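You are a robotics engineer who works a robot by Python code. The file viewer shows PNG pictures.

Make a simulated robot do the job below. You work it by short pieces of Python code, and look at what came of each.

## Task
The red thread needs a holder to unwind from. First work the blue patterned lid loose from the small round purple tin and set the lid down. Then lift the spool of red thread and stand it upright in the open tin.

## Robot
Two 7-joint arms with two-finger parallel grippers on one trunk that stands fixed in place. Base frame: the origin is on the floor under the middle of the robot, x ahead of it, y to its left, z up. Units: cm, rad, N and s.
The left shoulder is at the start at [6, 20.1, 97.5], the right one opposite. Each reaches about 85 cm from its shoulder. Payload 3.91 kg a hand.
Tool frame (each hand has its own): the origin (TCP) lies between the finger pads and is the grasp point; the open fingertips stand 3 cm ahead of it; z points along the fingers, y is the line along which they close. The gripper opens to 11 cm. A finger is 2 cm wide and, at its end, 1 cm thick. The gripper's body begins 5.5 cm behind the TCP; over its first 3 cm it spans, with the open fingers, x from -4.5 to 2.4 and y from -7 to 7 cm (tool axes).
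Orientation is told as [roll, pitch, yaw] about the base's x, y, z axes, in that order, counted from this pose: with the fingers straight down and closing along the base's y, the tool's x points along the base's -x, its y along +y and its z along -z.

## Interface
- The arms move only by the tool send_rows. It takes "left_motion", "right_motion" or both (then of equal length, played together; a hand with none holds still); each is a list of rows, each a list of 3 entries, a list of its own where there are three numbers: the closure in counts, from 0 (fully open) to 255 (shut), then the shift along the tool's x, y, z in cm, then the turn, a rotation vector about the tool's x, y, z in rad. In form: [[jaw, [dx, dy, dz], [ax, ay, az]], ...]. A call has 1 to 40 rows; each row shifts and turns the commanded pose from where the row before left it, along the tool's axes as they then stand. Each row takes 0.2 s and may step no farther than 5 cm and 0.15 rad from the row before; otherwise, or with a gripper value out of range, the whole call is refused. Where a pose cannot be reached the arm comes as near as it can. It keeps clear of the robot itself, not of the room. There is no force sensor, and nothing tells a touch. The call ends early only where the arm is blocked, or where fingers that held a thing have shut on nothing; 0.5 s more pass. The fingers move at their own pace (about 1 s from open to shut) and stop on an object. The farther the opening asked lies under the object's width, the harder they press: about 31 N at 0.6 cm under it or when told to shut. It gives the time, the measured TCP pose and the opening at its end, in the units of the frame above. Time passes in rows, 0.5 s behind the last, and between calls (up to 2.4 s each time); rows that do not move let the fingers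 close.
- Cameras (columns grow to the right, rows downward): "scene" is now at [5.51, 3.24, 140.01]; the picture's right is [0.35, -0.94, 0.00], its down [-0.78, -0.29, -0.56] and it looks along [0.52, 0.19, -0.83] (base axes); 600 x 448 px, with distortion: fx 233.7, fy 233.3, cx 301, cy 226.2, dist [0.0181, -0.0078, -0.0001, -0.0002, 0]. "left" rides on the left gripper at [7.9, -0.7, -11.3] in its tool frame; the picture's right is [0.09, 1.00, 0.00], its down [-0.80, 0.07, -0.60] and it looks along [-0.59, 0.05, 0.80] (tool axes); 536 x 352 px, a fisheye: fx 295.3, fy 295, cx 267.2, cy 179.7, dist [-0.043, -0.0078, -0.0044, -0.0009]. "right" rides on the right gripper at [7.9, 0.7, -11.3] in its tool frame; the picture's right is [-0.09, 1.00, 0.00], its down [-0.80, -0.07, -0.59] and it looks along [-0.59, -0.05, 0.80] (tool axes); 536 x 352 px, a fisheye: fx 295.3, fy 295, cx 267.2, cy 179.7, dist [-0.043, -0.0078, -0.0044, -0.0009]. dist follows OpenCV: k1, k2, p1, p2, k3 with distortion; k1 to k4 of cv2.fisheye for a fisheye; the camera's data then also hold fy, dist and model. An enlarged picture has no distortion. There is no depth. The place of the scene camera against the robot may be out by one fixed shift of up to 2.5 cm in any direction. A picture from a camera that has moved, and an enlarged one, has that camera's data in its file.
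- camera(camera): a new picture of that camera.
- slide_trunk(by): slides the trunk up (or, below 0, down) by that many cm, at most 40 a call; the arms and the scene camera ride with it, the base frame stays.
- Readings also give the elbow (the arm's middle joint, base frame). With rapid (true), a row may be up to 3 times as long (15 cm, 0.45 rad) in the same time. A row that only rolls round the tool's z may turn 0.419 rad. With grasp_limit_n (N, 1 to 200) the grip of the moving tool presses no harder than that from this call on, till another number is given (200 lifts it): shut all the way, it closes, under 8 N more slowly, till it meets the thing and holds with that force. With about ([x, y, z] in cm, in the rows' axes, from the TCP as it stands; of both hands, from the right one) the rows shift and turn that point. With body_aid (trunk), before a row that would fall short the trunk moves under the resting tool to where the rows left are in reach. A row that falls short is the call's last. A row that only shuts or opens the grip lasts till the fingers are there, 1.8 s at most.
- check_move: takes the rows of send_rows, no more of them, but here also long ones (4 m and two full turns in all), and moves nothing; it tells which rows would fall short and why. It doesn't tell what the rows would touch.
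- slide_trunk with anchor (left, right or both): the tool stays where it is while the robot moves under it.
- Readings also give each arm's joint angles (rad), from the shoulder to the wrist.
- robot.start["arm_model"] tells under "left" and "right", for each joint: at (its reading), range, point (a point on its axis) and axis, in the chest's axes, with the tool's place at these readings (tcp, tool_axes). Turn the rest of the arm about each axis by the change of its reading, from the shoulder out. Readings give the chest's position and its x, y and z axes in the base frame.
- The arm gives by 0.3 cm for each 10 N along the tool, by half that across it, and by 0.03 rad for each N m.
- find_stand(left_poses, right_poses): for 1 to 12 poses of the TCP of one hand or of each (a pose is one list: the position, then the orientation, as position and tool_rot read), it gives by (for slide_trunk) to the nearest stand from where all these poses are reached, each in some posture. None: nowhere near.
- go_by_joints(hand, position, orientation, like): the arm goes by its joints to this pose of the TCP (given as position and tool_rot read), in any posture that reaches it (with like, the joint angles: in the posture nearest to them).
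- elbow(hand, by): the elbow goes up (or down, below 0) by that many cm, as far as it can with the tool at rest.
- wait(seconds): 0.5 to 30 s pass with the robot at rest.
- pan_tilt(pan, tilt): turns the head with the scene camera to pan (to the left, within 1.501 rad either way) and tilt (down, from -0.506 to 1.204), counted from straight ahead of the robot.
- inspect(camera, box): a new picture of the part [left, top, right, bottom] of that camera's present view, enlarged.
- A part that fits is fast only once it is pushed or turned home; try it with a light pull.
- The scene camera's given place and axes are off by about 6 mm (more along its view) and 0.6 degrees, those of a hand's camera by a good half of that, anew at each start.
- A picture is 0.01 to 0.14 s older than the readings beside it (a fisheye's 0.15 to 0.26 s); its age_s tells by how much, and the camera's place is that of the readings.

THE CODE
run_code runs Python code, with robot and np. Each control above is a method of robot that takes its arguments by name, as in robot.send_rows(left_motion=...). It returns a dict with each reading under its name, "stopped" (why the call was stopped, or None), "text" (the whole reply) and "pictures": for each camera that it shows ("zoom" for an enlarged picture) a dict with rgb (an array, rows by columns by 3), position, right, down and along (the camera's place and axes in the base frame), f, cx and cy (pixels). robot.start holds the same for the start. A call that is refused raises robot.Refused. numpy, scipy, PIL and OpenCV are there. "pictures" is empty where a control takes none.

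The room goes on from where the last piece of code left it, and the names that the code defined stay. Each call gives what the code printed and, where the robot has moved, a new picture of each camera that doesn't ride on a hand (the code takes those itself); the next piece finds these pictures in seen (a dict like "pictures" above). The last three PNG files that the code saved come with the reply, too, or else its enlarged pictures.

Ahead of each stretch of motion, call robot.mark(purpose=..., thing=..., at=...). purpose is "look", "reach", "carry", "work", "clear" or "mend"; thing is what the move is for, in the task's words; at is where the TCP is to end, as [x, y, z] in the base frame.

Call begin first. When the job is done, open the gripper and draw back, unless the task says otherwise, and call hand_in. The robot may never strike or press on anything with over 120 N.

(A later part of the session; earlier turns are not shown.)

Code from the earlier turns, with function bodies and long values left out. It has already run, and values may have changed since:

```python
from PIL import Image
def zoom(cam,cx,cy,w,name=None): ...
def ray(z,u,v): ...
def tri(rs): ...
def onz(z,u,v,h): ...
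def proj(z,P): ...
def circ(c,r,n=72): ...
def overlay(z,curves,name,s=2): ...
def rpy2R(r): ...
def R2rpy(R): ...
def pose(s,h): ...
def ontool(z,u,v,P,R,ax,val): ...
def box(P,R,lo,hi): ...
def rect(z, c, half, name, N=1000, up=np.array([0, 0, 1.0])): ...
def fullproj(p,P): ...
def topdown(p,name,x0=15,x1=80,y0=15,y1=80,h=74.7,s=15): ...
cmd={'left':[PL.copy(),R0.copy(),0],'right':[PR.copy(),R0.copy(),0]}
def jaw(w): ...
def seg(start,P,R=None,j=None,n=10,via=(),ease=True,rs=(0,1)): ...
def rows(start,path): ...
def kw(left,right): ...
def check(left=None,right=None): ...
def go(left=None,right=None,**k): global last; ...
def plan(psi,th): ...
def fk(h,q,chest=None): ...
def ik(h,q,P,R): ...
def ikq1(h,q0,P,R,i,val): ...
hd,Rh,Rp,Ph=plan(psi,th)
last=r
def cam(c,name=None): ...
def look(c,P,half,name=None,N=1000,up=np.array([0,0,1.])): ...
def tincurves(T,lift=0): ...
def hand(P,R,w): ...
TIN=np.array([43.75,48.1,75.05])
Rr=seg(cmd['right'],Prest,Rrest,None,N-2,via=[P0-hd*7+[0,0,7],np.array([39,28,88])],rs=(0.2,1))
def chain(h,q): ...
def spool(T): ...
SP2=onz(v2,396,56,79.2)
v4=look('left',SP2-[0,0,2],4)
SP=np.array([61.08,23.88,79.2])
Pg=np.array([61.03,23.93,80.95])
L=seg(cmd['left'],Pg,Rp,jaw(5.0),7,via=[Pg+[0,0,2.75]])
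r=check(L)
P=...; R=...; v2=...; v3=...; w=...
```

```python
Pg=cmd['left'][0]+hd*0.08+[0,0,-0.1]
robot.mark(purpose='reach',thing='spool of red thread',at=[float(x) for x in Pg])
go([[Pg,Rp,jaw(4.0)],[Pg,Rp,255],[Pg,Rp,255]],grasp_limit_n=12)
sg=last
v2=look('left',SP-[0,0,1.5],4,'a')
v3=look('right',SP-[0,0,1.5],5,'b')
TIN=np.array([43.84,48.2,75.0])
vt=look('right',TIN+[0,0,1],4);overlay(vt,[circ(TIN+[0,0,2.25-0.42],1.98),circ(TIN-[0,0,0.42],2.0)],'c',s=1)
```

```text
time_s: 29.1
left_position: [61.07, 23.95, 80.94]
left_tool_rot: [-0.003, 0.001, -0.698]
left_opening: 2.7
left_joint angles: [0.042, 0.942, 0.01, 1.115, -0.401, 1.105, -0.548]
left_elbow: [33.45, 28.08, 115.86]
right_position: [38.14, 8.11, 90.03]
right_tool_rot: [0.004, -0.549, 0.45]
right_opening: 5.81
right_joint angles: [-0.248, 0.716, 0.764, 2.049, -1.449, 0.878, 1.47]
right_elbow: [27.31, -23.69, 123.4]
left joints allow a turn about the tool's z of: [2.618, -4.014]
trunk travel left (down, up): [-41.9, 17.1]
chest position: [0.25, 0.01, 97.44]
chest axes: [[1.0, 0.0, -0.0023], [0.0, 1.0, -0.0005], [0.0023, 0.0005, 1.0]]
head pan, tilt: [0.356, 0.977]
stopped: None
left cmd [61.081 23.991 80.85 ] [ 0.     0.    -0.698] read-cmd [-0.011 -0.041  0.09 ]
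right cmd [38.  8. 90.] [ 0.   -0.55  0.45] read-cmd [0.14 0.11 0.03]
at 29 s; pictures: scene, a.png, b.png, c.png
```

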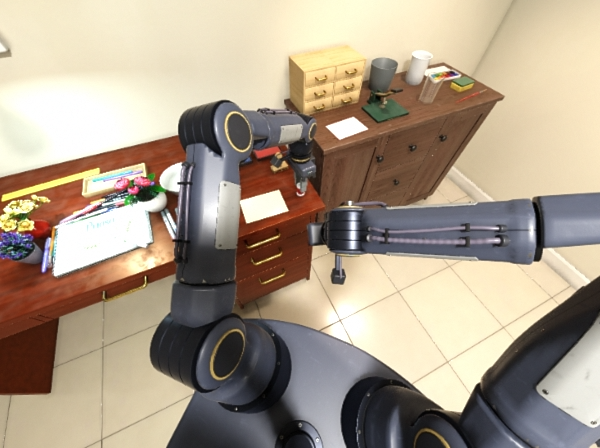

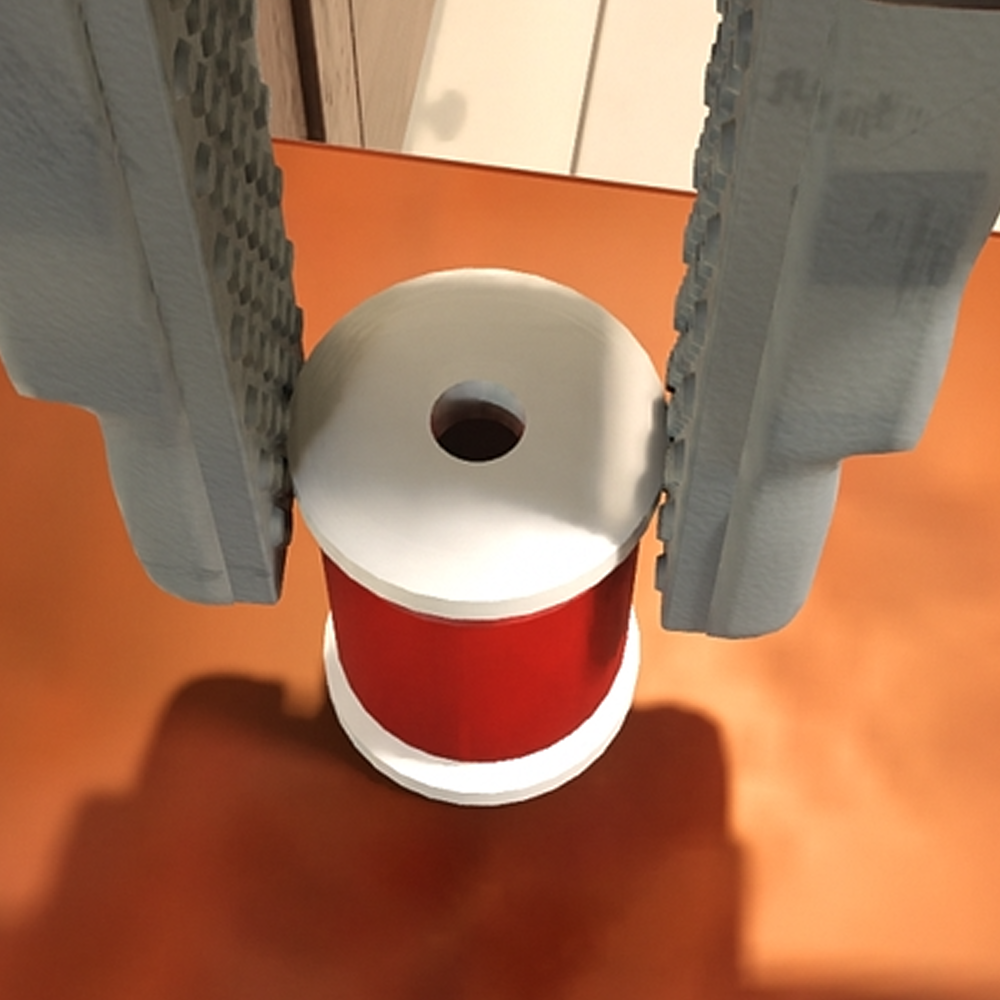

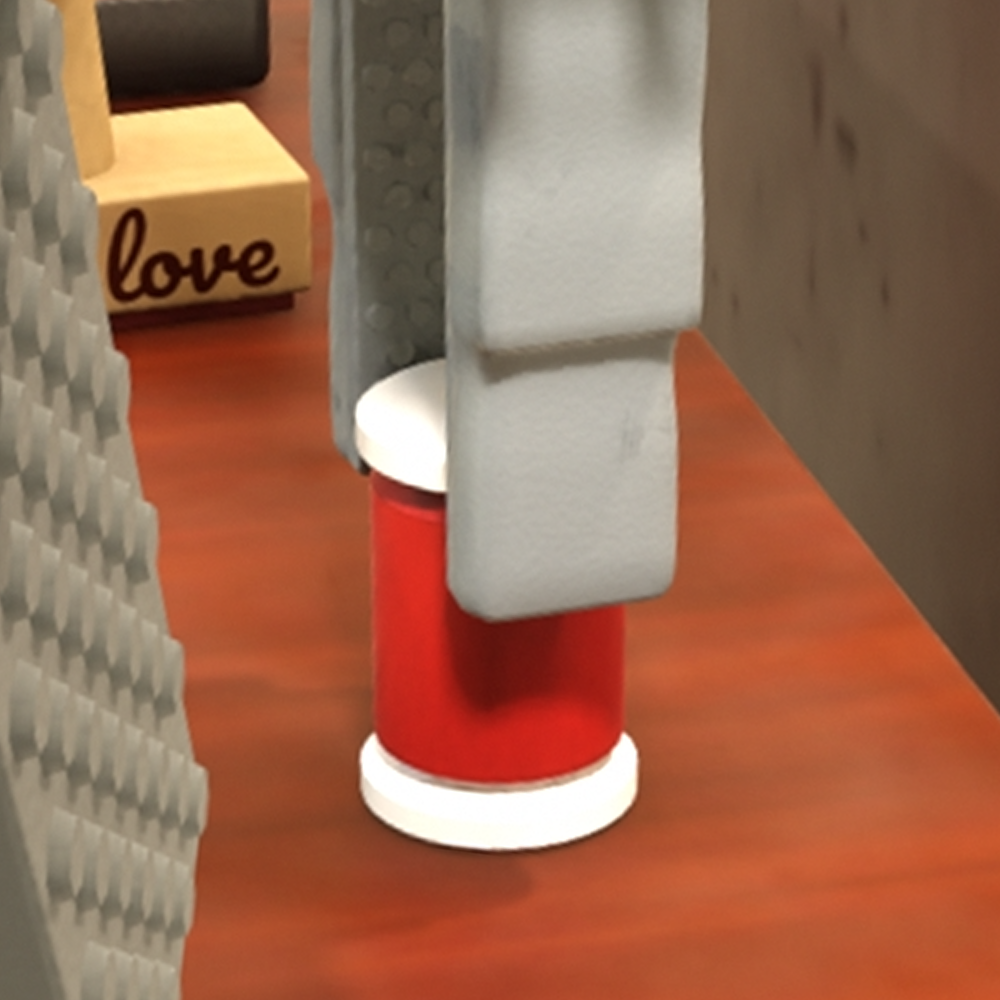

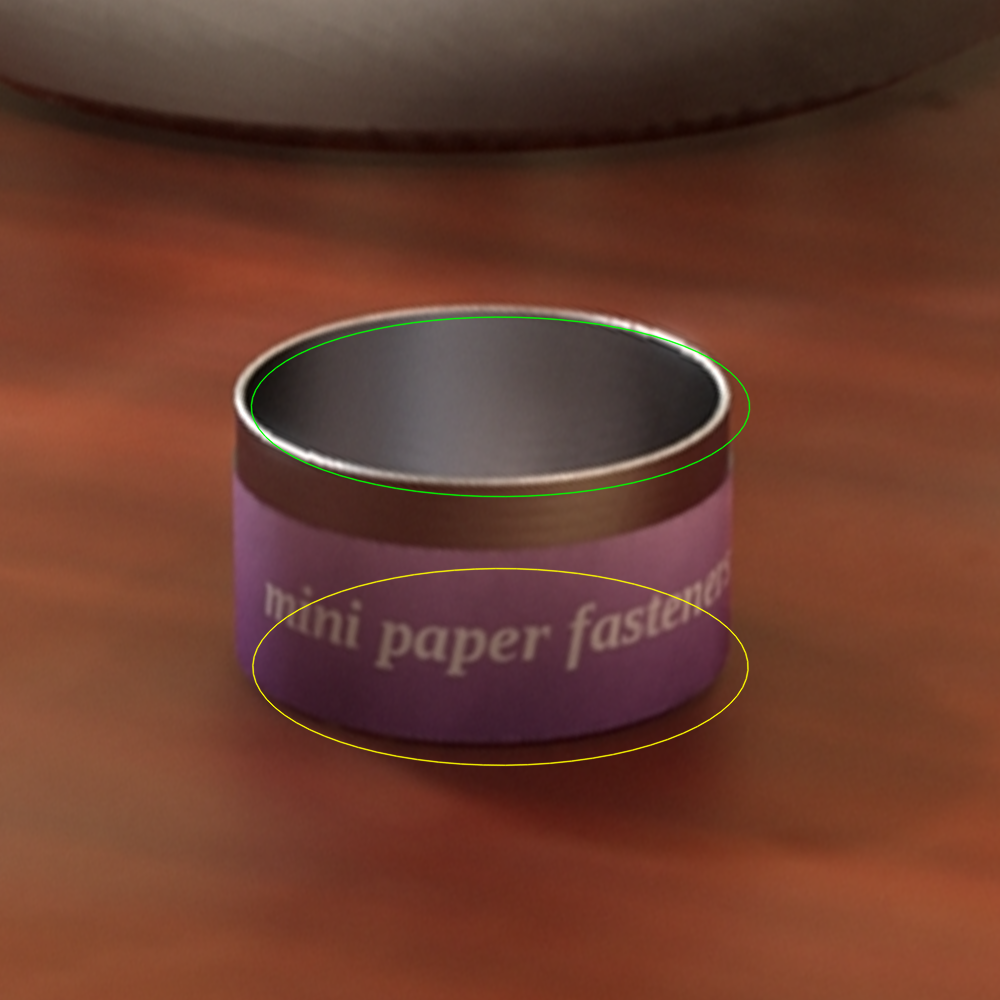

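```python
Phov=np.array([43.84,48.2,80.85+2.25+1.2])
robot.mark(purpose='carry',thing='spool of red thread',at=[43.84,48.2,81.0])
L=seg(cmd['left'],Phov,Rp,255,17,via=[cmd['left'][0]+[0,0,8],Phov+[0,0,5]])
r=check(L)
if 'every row is in reach' in r['text']:
    go(L)
    P,R=pose(last,'left')
    v2=look('left',TIN+[0,0,3.5],4,'a')
    v3=look('right',TIN+[0,0,3],5,'b')
    v4=look('scene',TIN+[0,0,3],5,'c')
```

```text
every row is in reach
time_s: 32.9
left_position: [43.89, 47.98, 84.45]
left_tool_rot: [-0.003, 0.001, -0.698]
left_opening: 2.7
left_joint angles: [0.532, 0.496, -0.038, 1.506, -0.335, 0.976, -1.094]
left_elbow: [19.75, 37.87, 122.6]
right_position: [38.13, 8.15, 90.03]
right_tool_rot: [0.004, -0.549, 0.45]
right_opening: 5.81
right_joint angles: [-0.246, 0.716, 0.764, 2.049, -1.449, 0.878, 1.468]
right_elbow: [27.31, -23.69, 123.4]
left joints allow a turn about the tool's z of: [2.094, -5.061]
trunk travel left (down, up): [-41.9, 17.1]
chest position: [0.15, 0.02, 97.49]
chest axes: [[1.0, 0.0, -0.0018], [0.0, 1.0, -0.0011], [0.0018, 0.0011, 1.0]]
head pan, tilt: [0.356, 0.977]
stopped: None
left cmd [43.84 48.2  84.3 ] [ 0.     0.    -0.698] read-cmd [ 0.05 -0.22  0.15]
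right cmd [38.  8. 90.] [ 0.   -0.55  0.45] read-cmd [0.13 0.15 0.03]
at 33 s; pictures: scene, a.png, b.png, c.png
```

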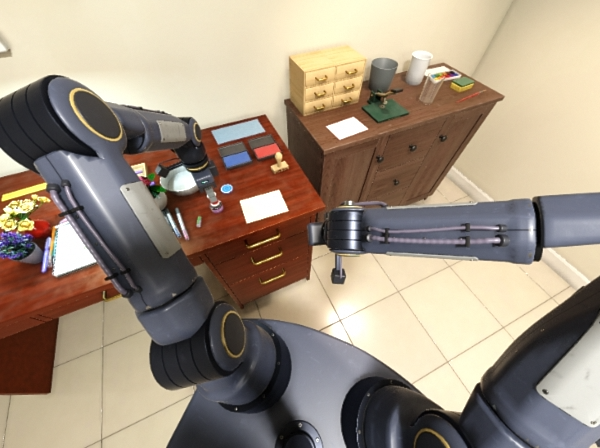

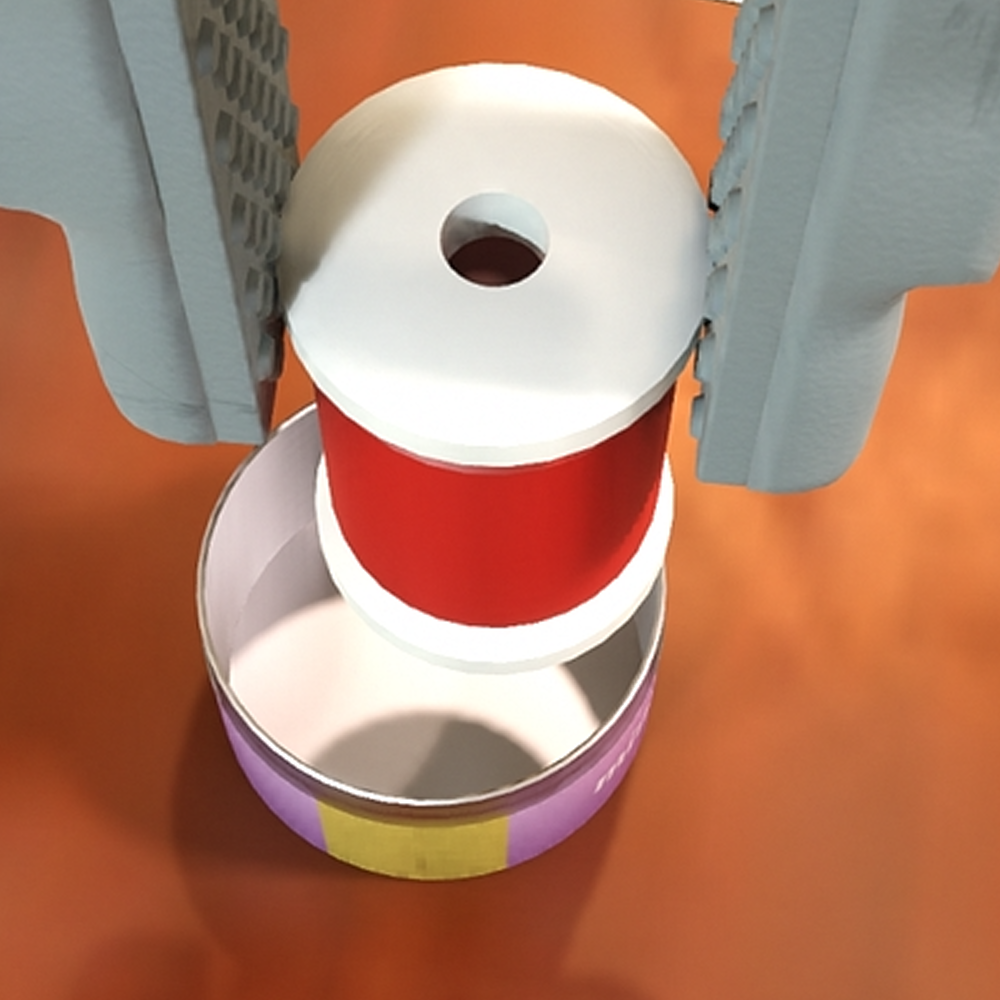

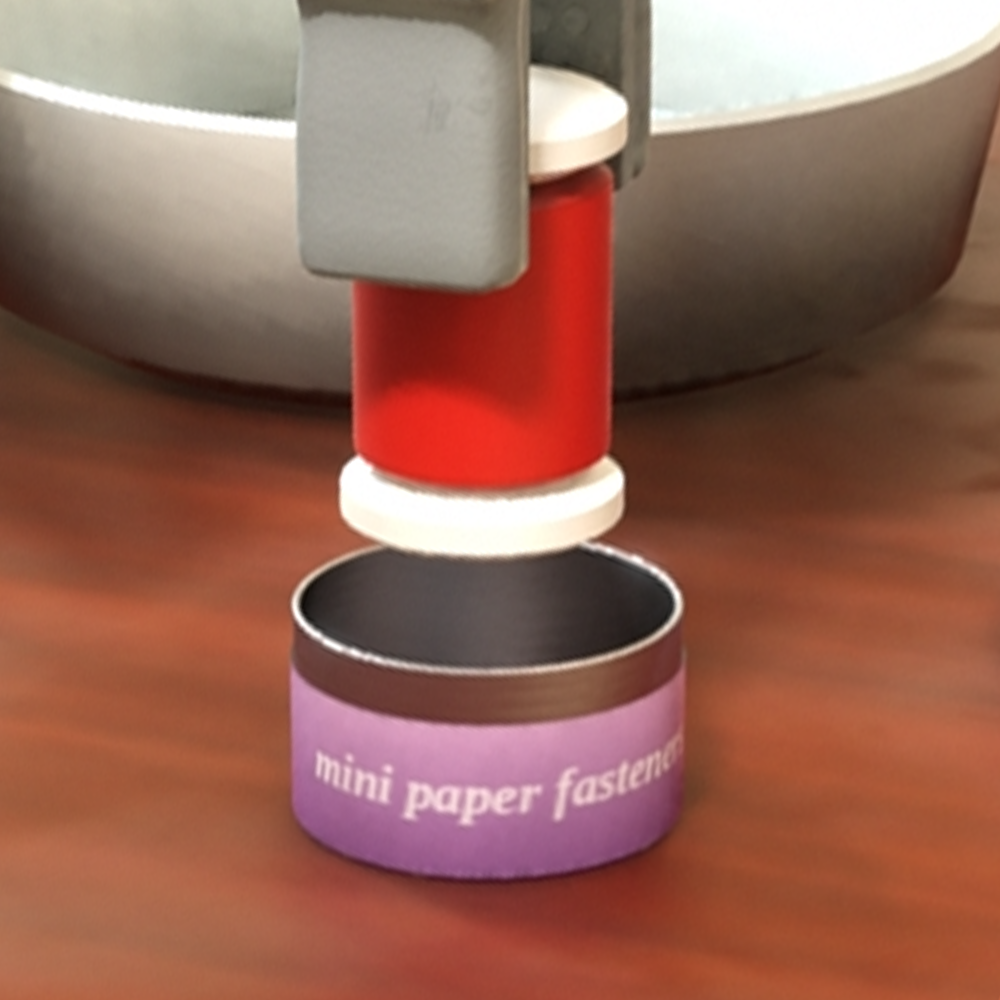

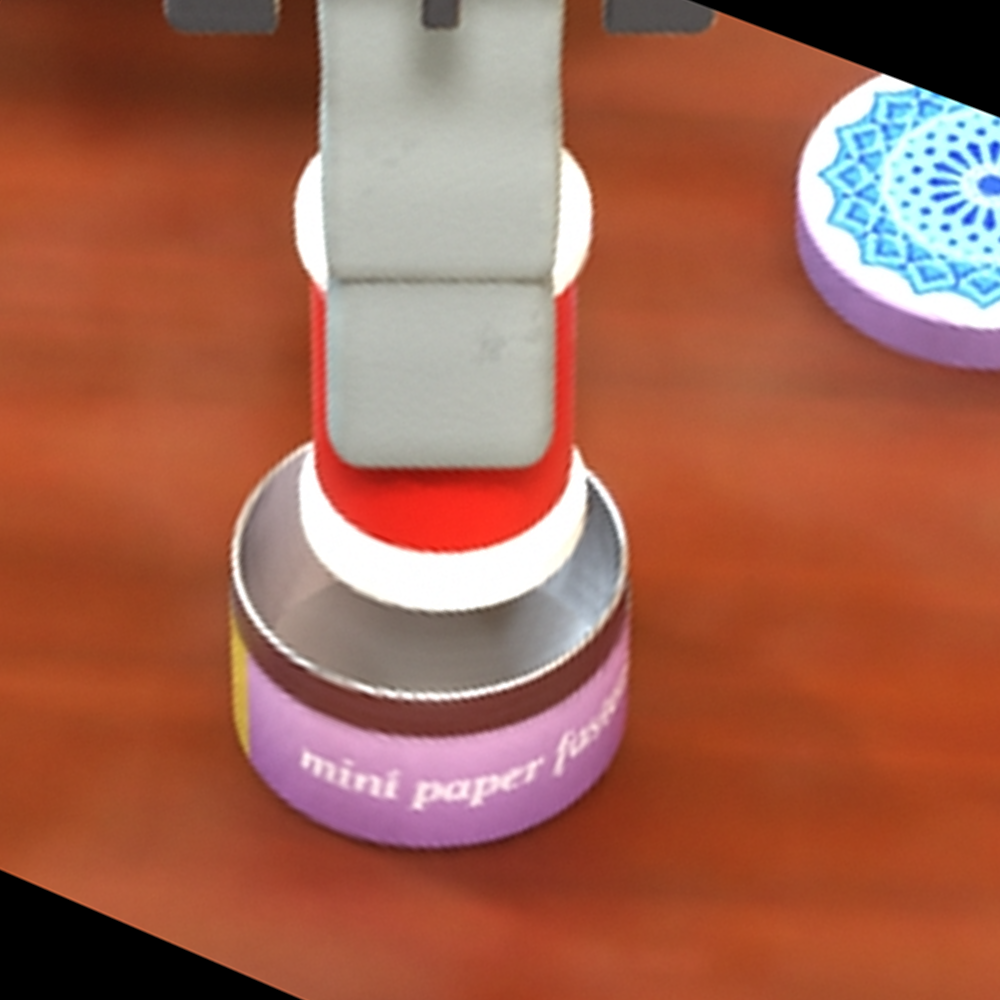

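```python
A=np.array([v['right'][:2] for v in(v2,v3,v4)]);b=np.array([-0.535,0.06,-0.14])
d=np.linalg.lstsq(A,b,rcond=None)[0];print(d,A@d-b)
d=np.r_[d,0]*0.9
Pin=cmd['left'][0]+d;Pin[2]=80.98
robot.mark(purpose='carry',thing='spool of red thread',at=[float(x) for x in Pin])
L=seg(cmd['left'],Pin,Rp,255,8,via=[cmd['left'][0]+d*1.1+[0,0,-0.2],Pin+[0,0,1.5]])
go(L)
v2=look('left',TIN+[0,0,2.5],4,'a')
v3b=look('right',TIN+[0,0,3],5,'b')
v4b=look('scene',TIN+[0,0,3],5,'c')
```

```text
[0.242 0.487] [-0.003 -0.009  0.009]
time_s: 34.5
left_position: [44.15, 48.46, 81.41]
left_tool_rot: [-0.003, 0.0, -0.698]
left_opening: 2.7
left_joint angles: [0.552, 0.564, -0.044, 1.497, -0.339, 0.915, -1.098]
left_elbow: [21.28, 38.71, 120.9]
right_position: [38.1, 8.11, 90.06]
right_tool_rot: [0.004, -0.549, 0.45]
right_opening: 5.81
right_joint angles: [-0.248, 0.716, 0.764, 2.049, -1.449, 0.876, 1.468]
right_elbow: [27.31, -23.69, 123.4]
left joints allow a turn about the tool's z of: [2.269, -5.061]
trunk travel left (down, up): [-41.9, 17.1]
chest position: [0.05, -0.06, 97.56]
chest axes: [[1.0, 0.0, -0.0013], [0.0, 1.0, -0.0006], [0.0013, 0.0006, 1.0]]
head pan, tilt: [0.356, 0.977]
stopped: None
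left cmd [44.058 48.638 80.98 ] [ 0.     0.    -0.698] read-cmd [ 0.092 -0.178  0.43 ]
right cmd [38.  8. 90.] [ 0.   -0.55  0.45] read-cmd [0.1  0.11 0.06]
at 35 s; pictures: scene, a.png, b.png, c.png
```

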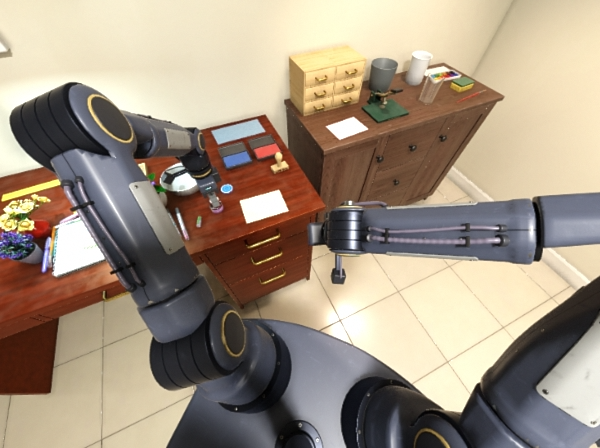

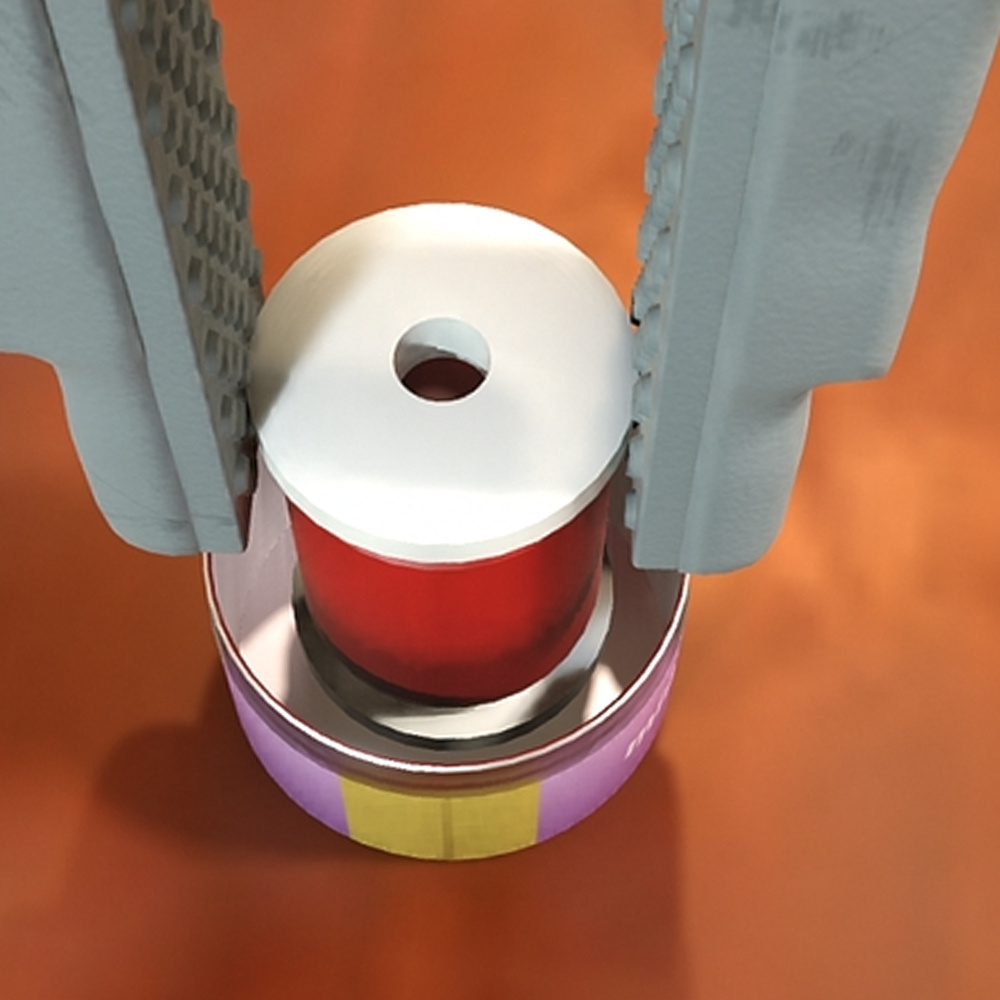

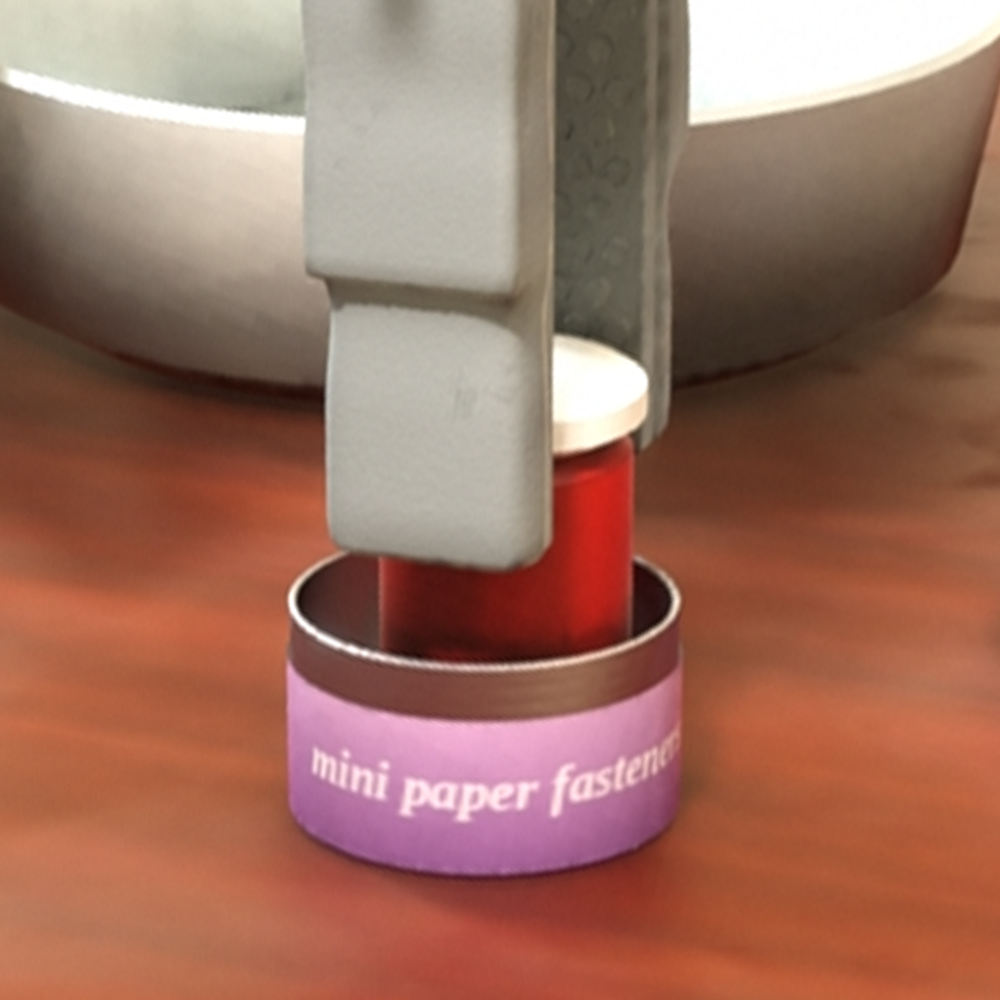

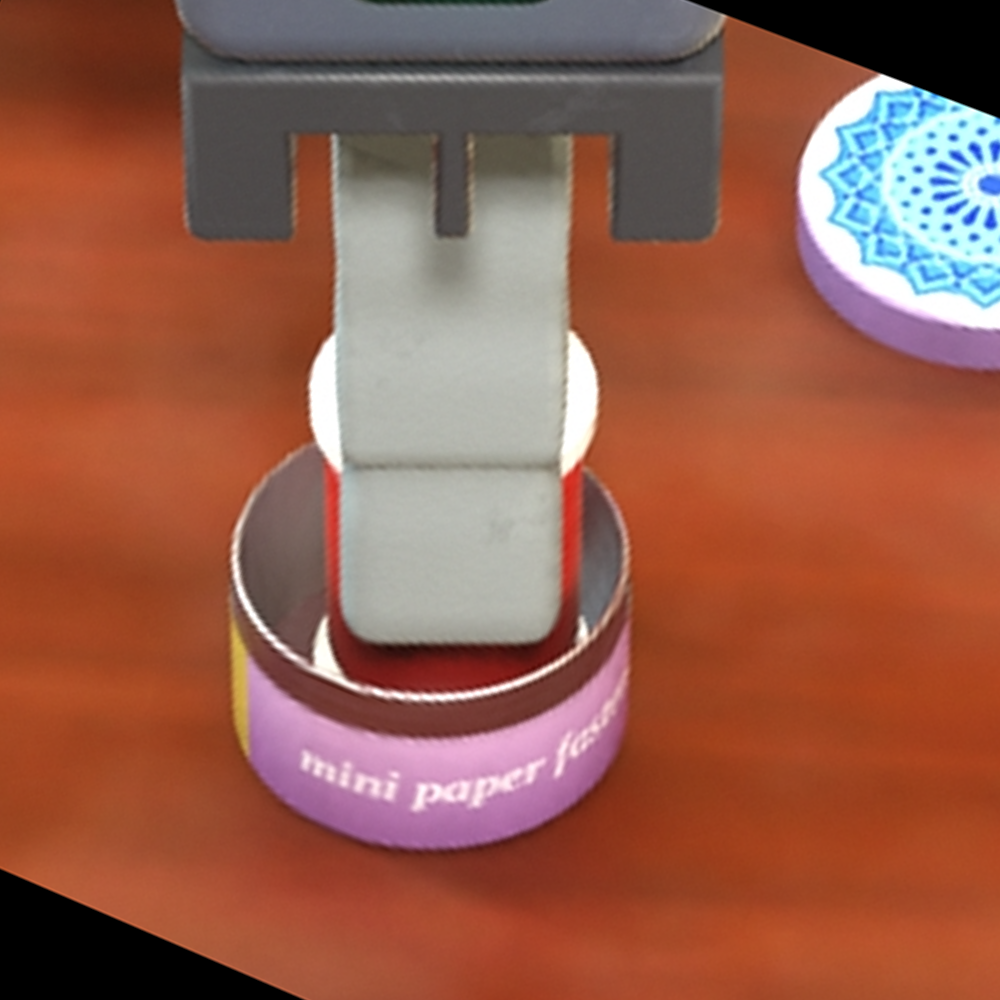

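```python
c=onz(v4,430,551,77.3);print(c)
overlay(v4,[circ(c,1.95),circ(c-[0,0,2.2],1.88),circ(c-[0,0,1.9],1.88)],'a',s=1)
c2=onz(v2,448,545,77.3);s2=onz(v2,442,359,79.58);print(c2,s2)
overlay(v2,[circ(c2,1.97),circ(s2,1.41),circ(s2-[0,0,4.17],1.41)],'b',s=1)
im=v4['rgb'][430:720,220:650].astype(float);im=np.clip((im-90)*2.2,0,255).astype(np.uint8)
Image.fromarray(im).resize((1290,870),Image.BICUBIC).save('c.png')
```

```text
[43.277 48.625 77.3  ]
[43.855 48.715 77.3  ] [44.157 48.479 79.58 ]
at 35 s; pictures: a.png, b.png, c.png
```

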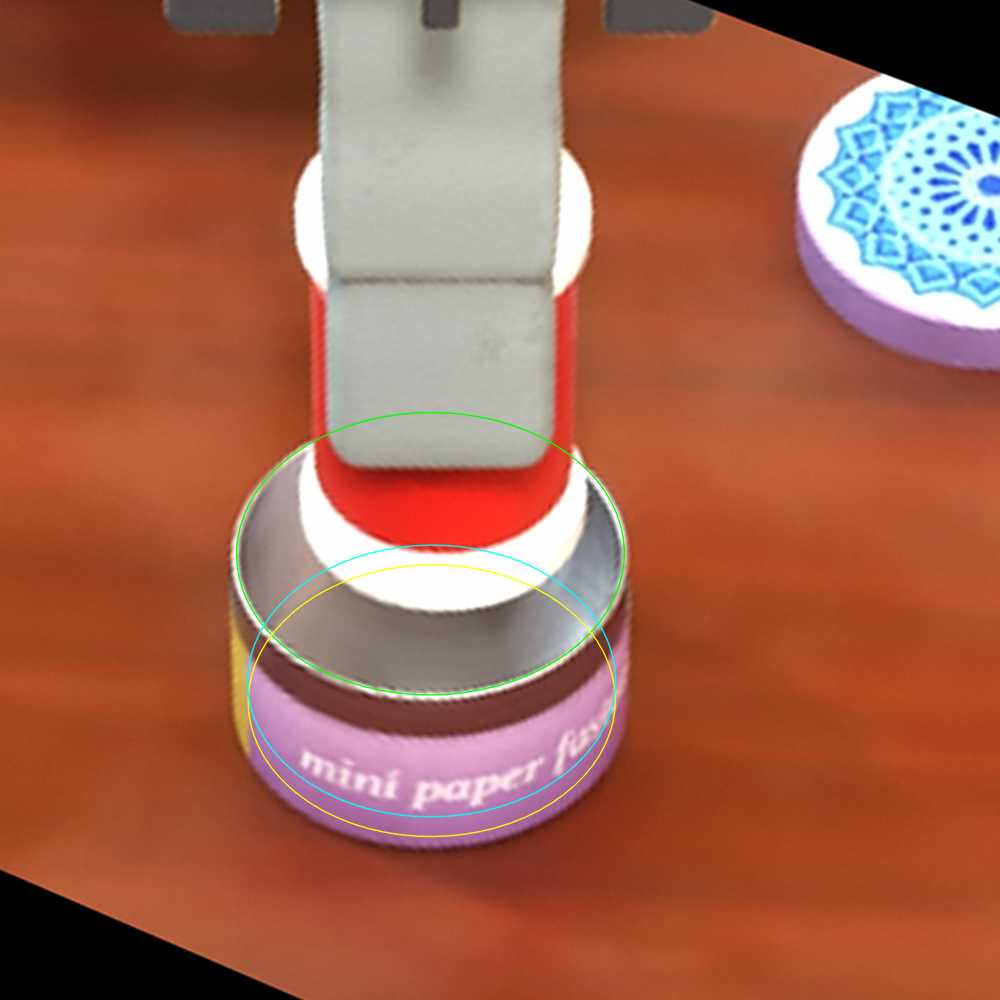

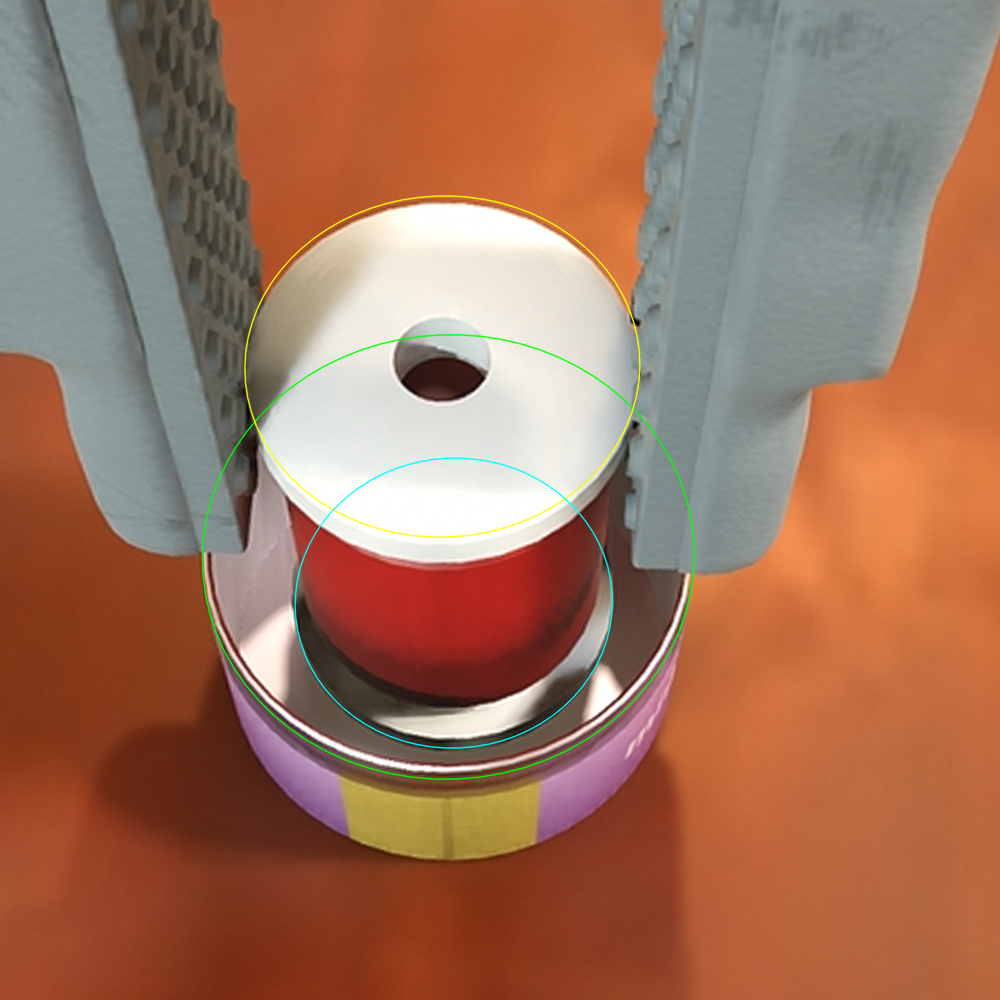

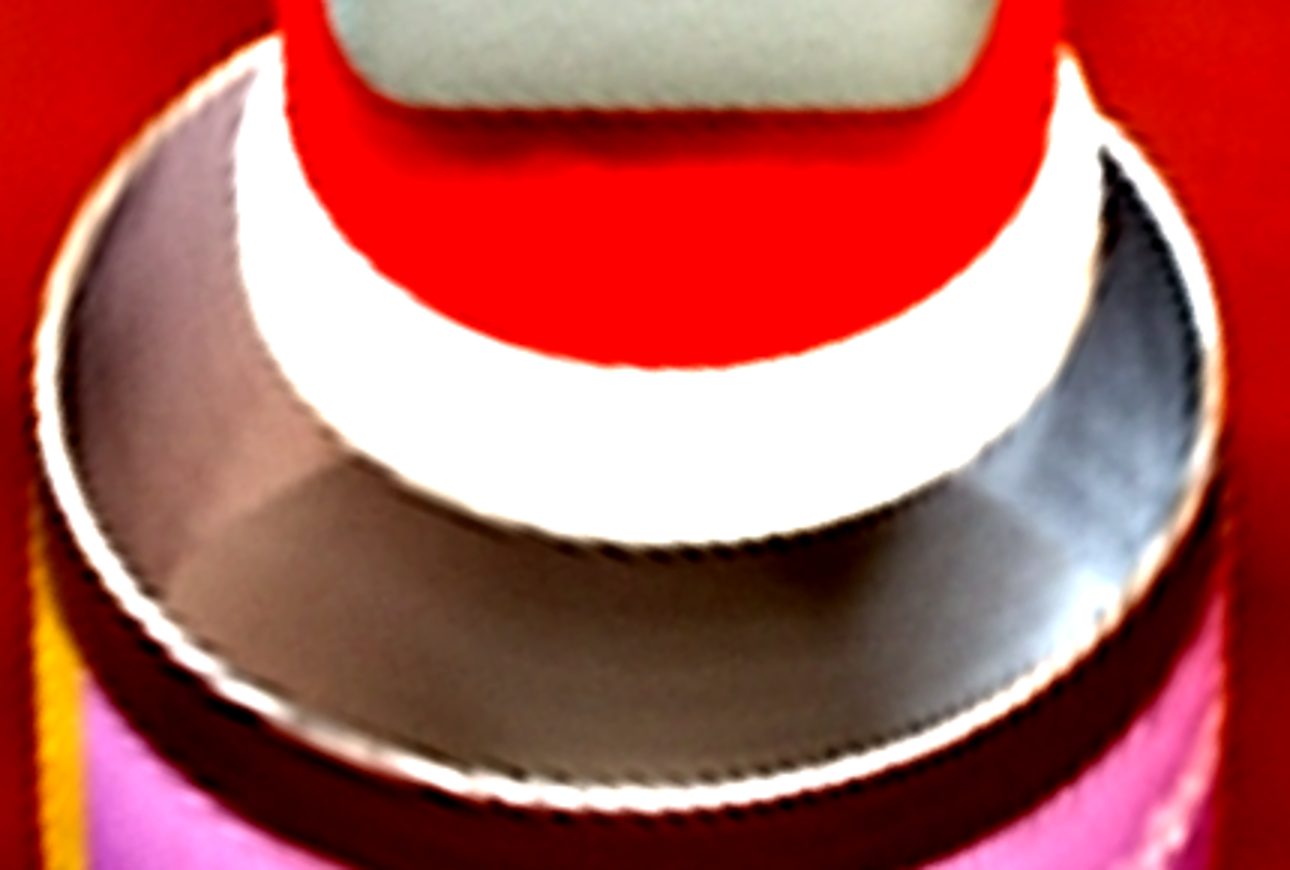

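```python
P0=cmd['left'][0]+[0,0,0.1]
Pend=np.array([40.,49.,97.])
robot.mark(purpose='clear',thing='spool of red thread',at=[float(x) for x in Pend])
L=[[P0,Rp,jaw(w)] for w in(3.2,4.0,5.2,6.0)]
L+=seg(L[-1],Pend,Rp,jaw(7.5),10,via=[P0+[0,0,9]])
r=check(L)
if 'every row is in reach' in r['text']:
    go(L)
    v2=look('left',TIN+[0,0,2.5],4.5,'a')
    v3c=look('right',TIN+[0,0,3],5,'b')
    v4c=zoom('scene',240,215,190,'c')
```

```text
every row is in reach
time_s: 38.3
left_position: [40.04, 48.93, 96.96]
left_tool_rot: [-0.001, -0.005, -0.7]
left_opening: 7.52
left_joint angles: [0.518, 0.25, -0.024, 1.449, -0.302, 1.269, -1.176]
left_elbow: [13.05, 35.28, 126.61]
right_position: [38.14, 8.16, 90.03]
right_tool_rot: [0.004, -0.549, 0.45]
right_opening: 5.81
right_joint angles: [-0.246, 0.717, 0.764, 2.047, -1.449, 0.876, 1.468]
right_elbow: [27.31, -23.69, 123.4]
left joints allow a turn about the tool's z of: [1.92, -4.363]
trunk travel left (down, up): [-41.9, 17.1]
chest position: [0.07, -0.02, 97.53]
chest axes: [[1.0, 0.0, -0.0015], [0.0, 1.0, -0.0011], [0.0015, 0.0011, 1.0]]
head pan, tilt: [0.356, 0.977]
stopped: None
left cmd [40. 49. 97.] [ 0.     0.    -0.698] read-cmd [ 0.04 -0.07 -0.04]
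right cmd [38.  8. 90.] [ 0.   -0.55  0.45] read-cmd [0.14 0.16 0.03]
c 3.15 times; it has an f, cx and cy of its own (447, 600, 3) {'position': array([  5.5 ,   3.23, 139.98]), 'right': array([ 0.348, -0.937,  0.001]), 'down': array([-0.778, -0.289, -0.558]), 'along': array([ 0.523,  0.194, -0.83 ]), 'f': 736.5, 'cx': 490.5, 'cy': 258.4, 'age_s': 0.097}
at 38 s; pictures: scene, a.png, b.png, c.png
```

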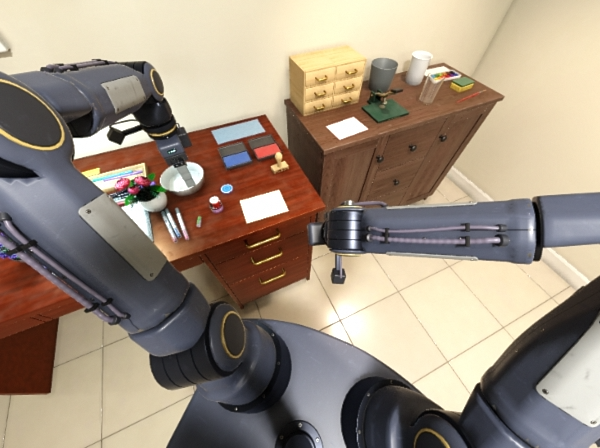

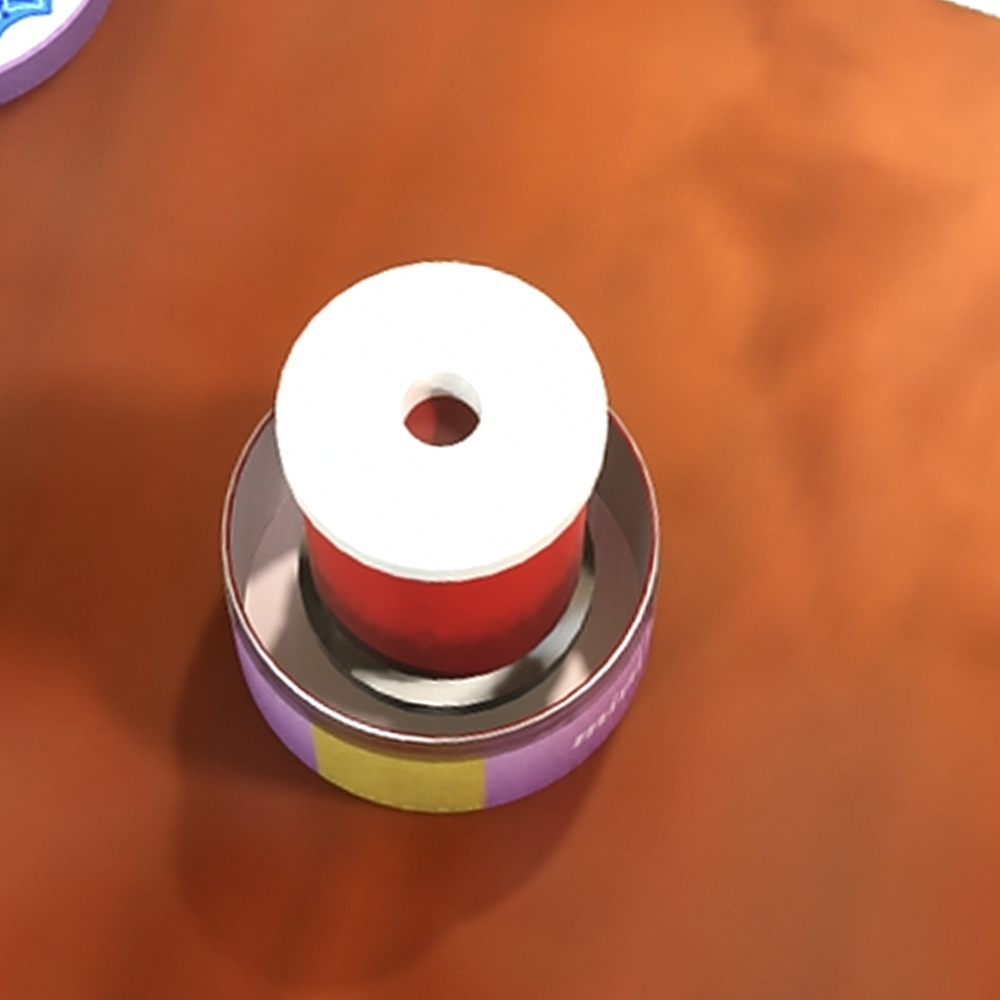

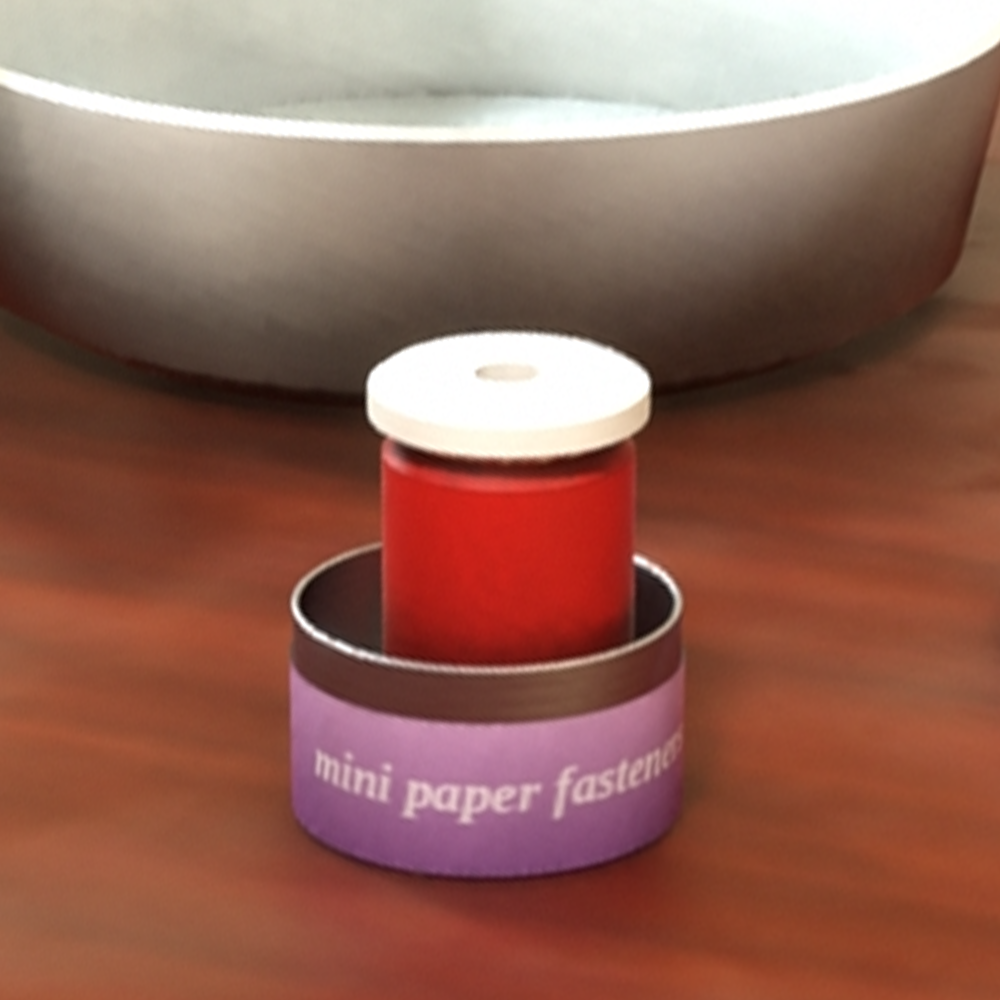

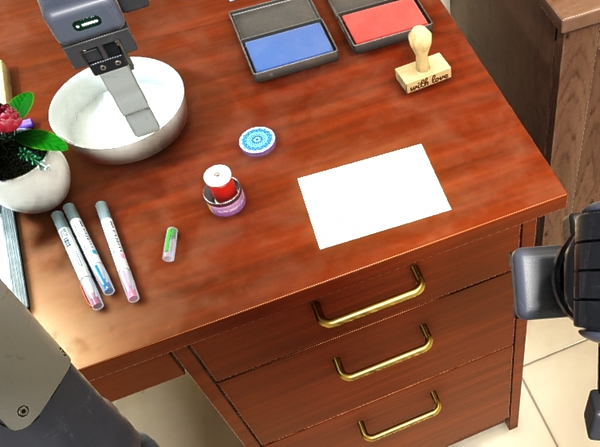

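Request:
hand_in()

```text
Handed in.
```

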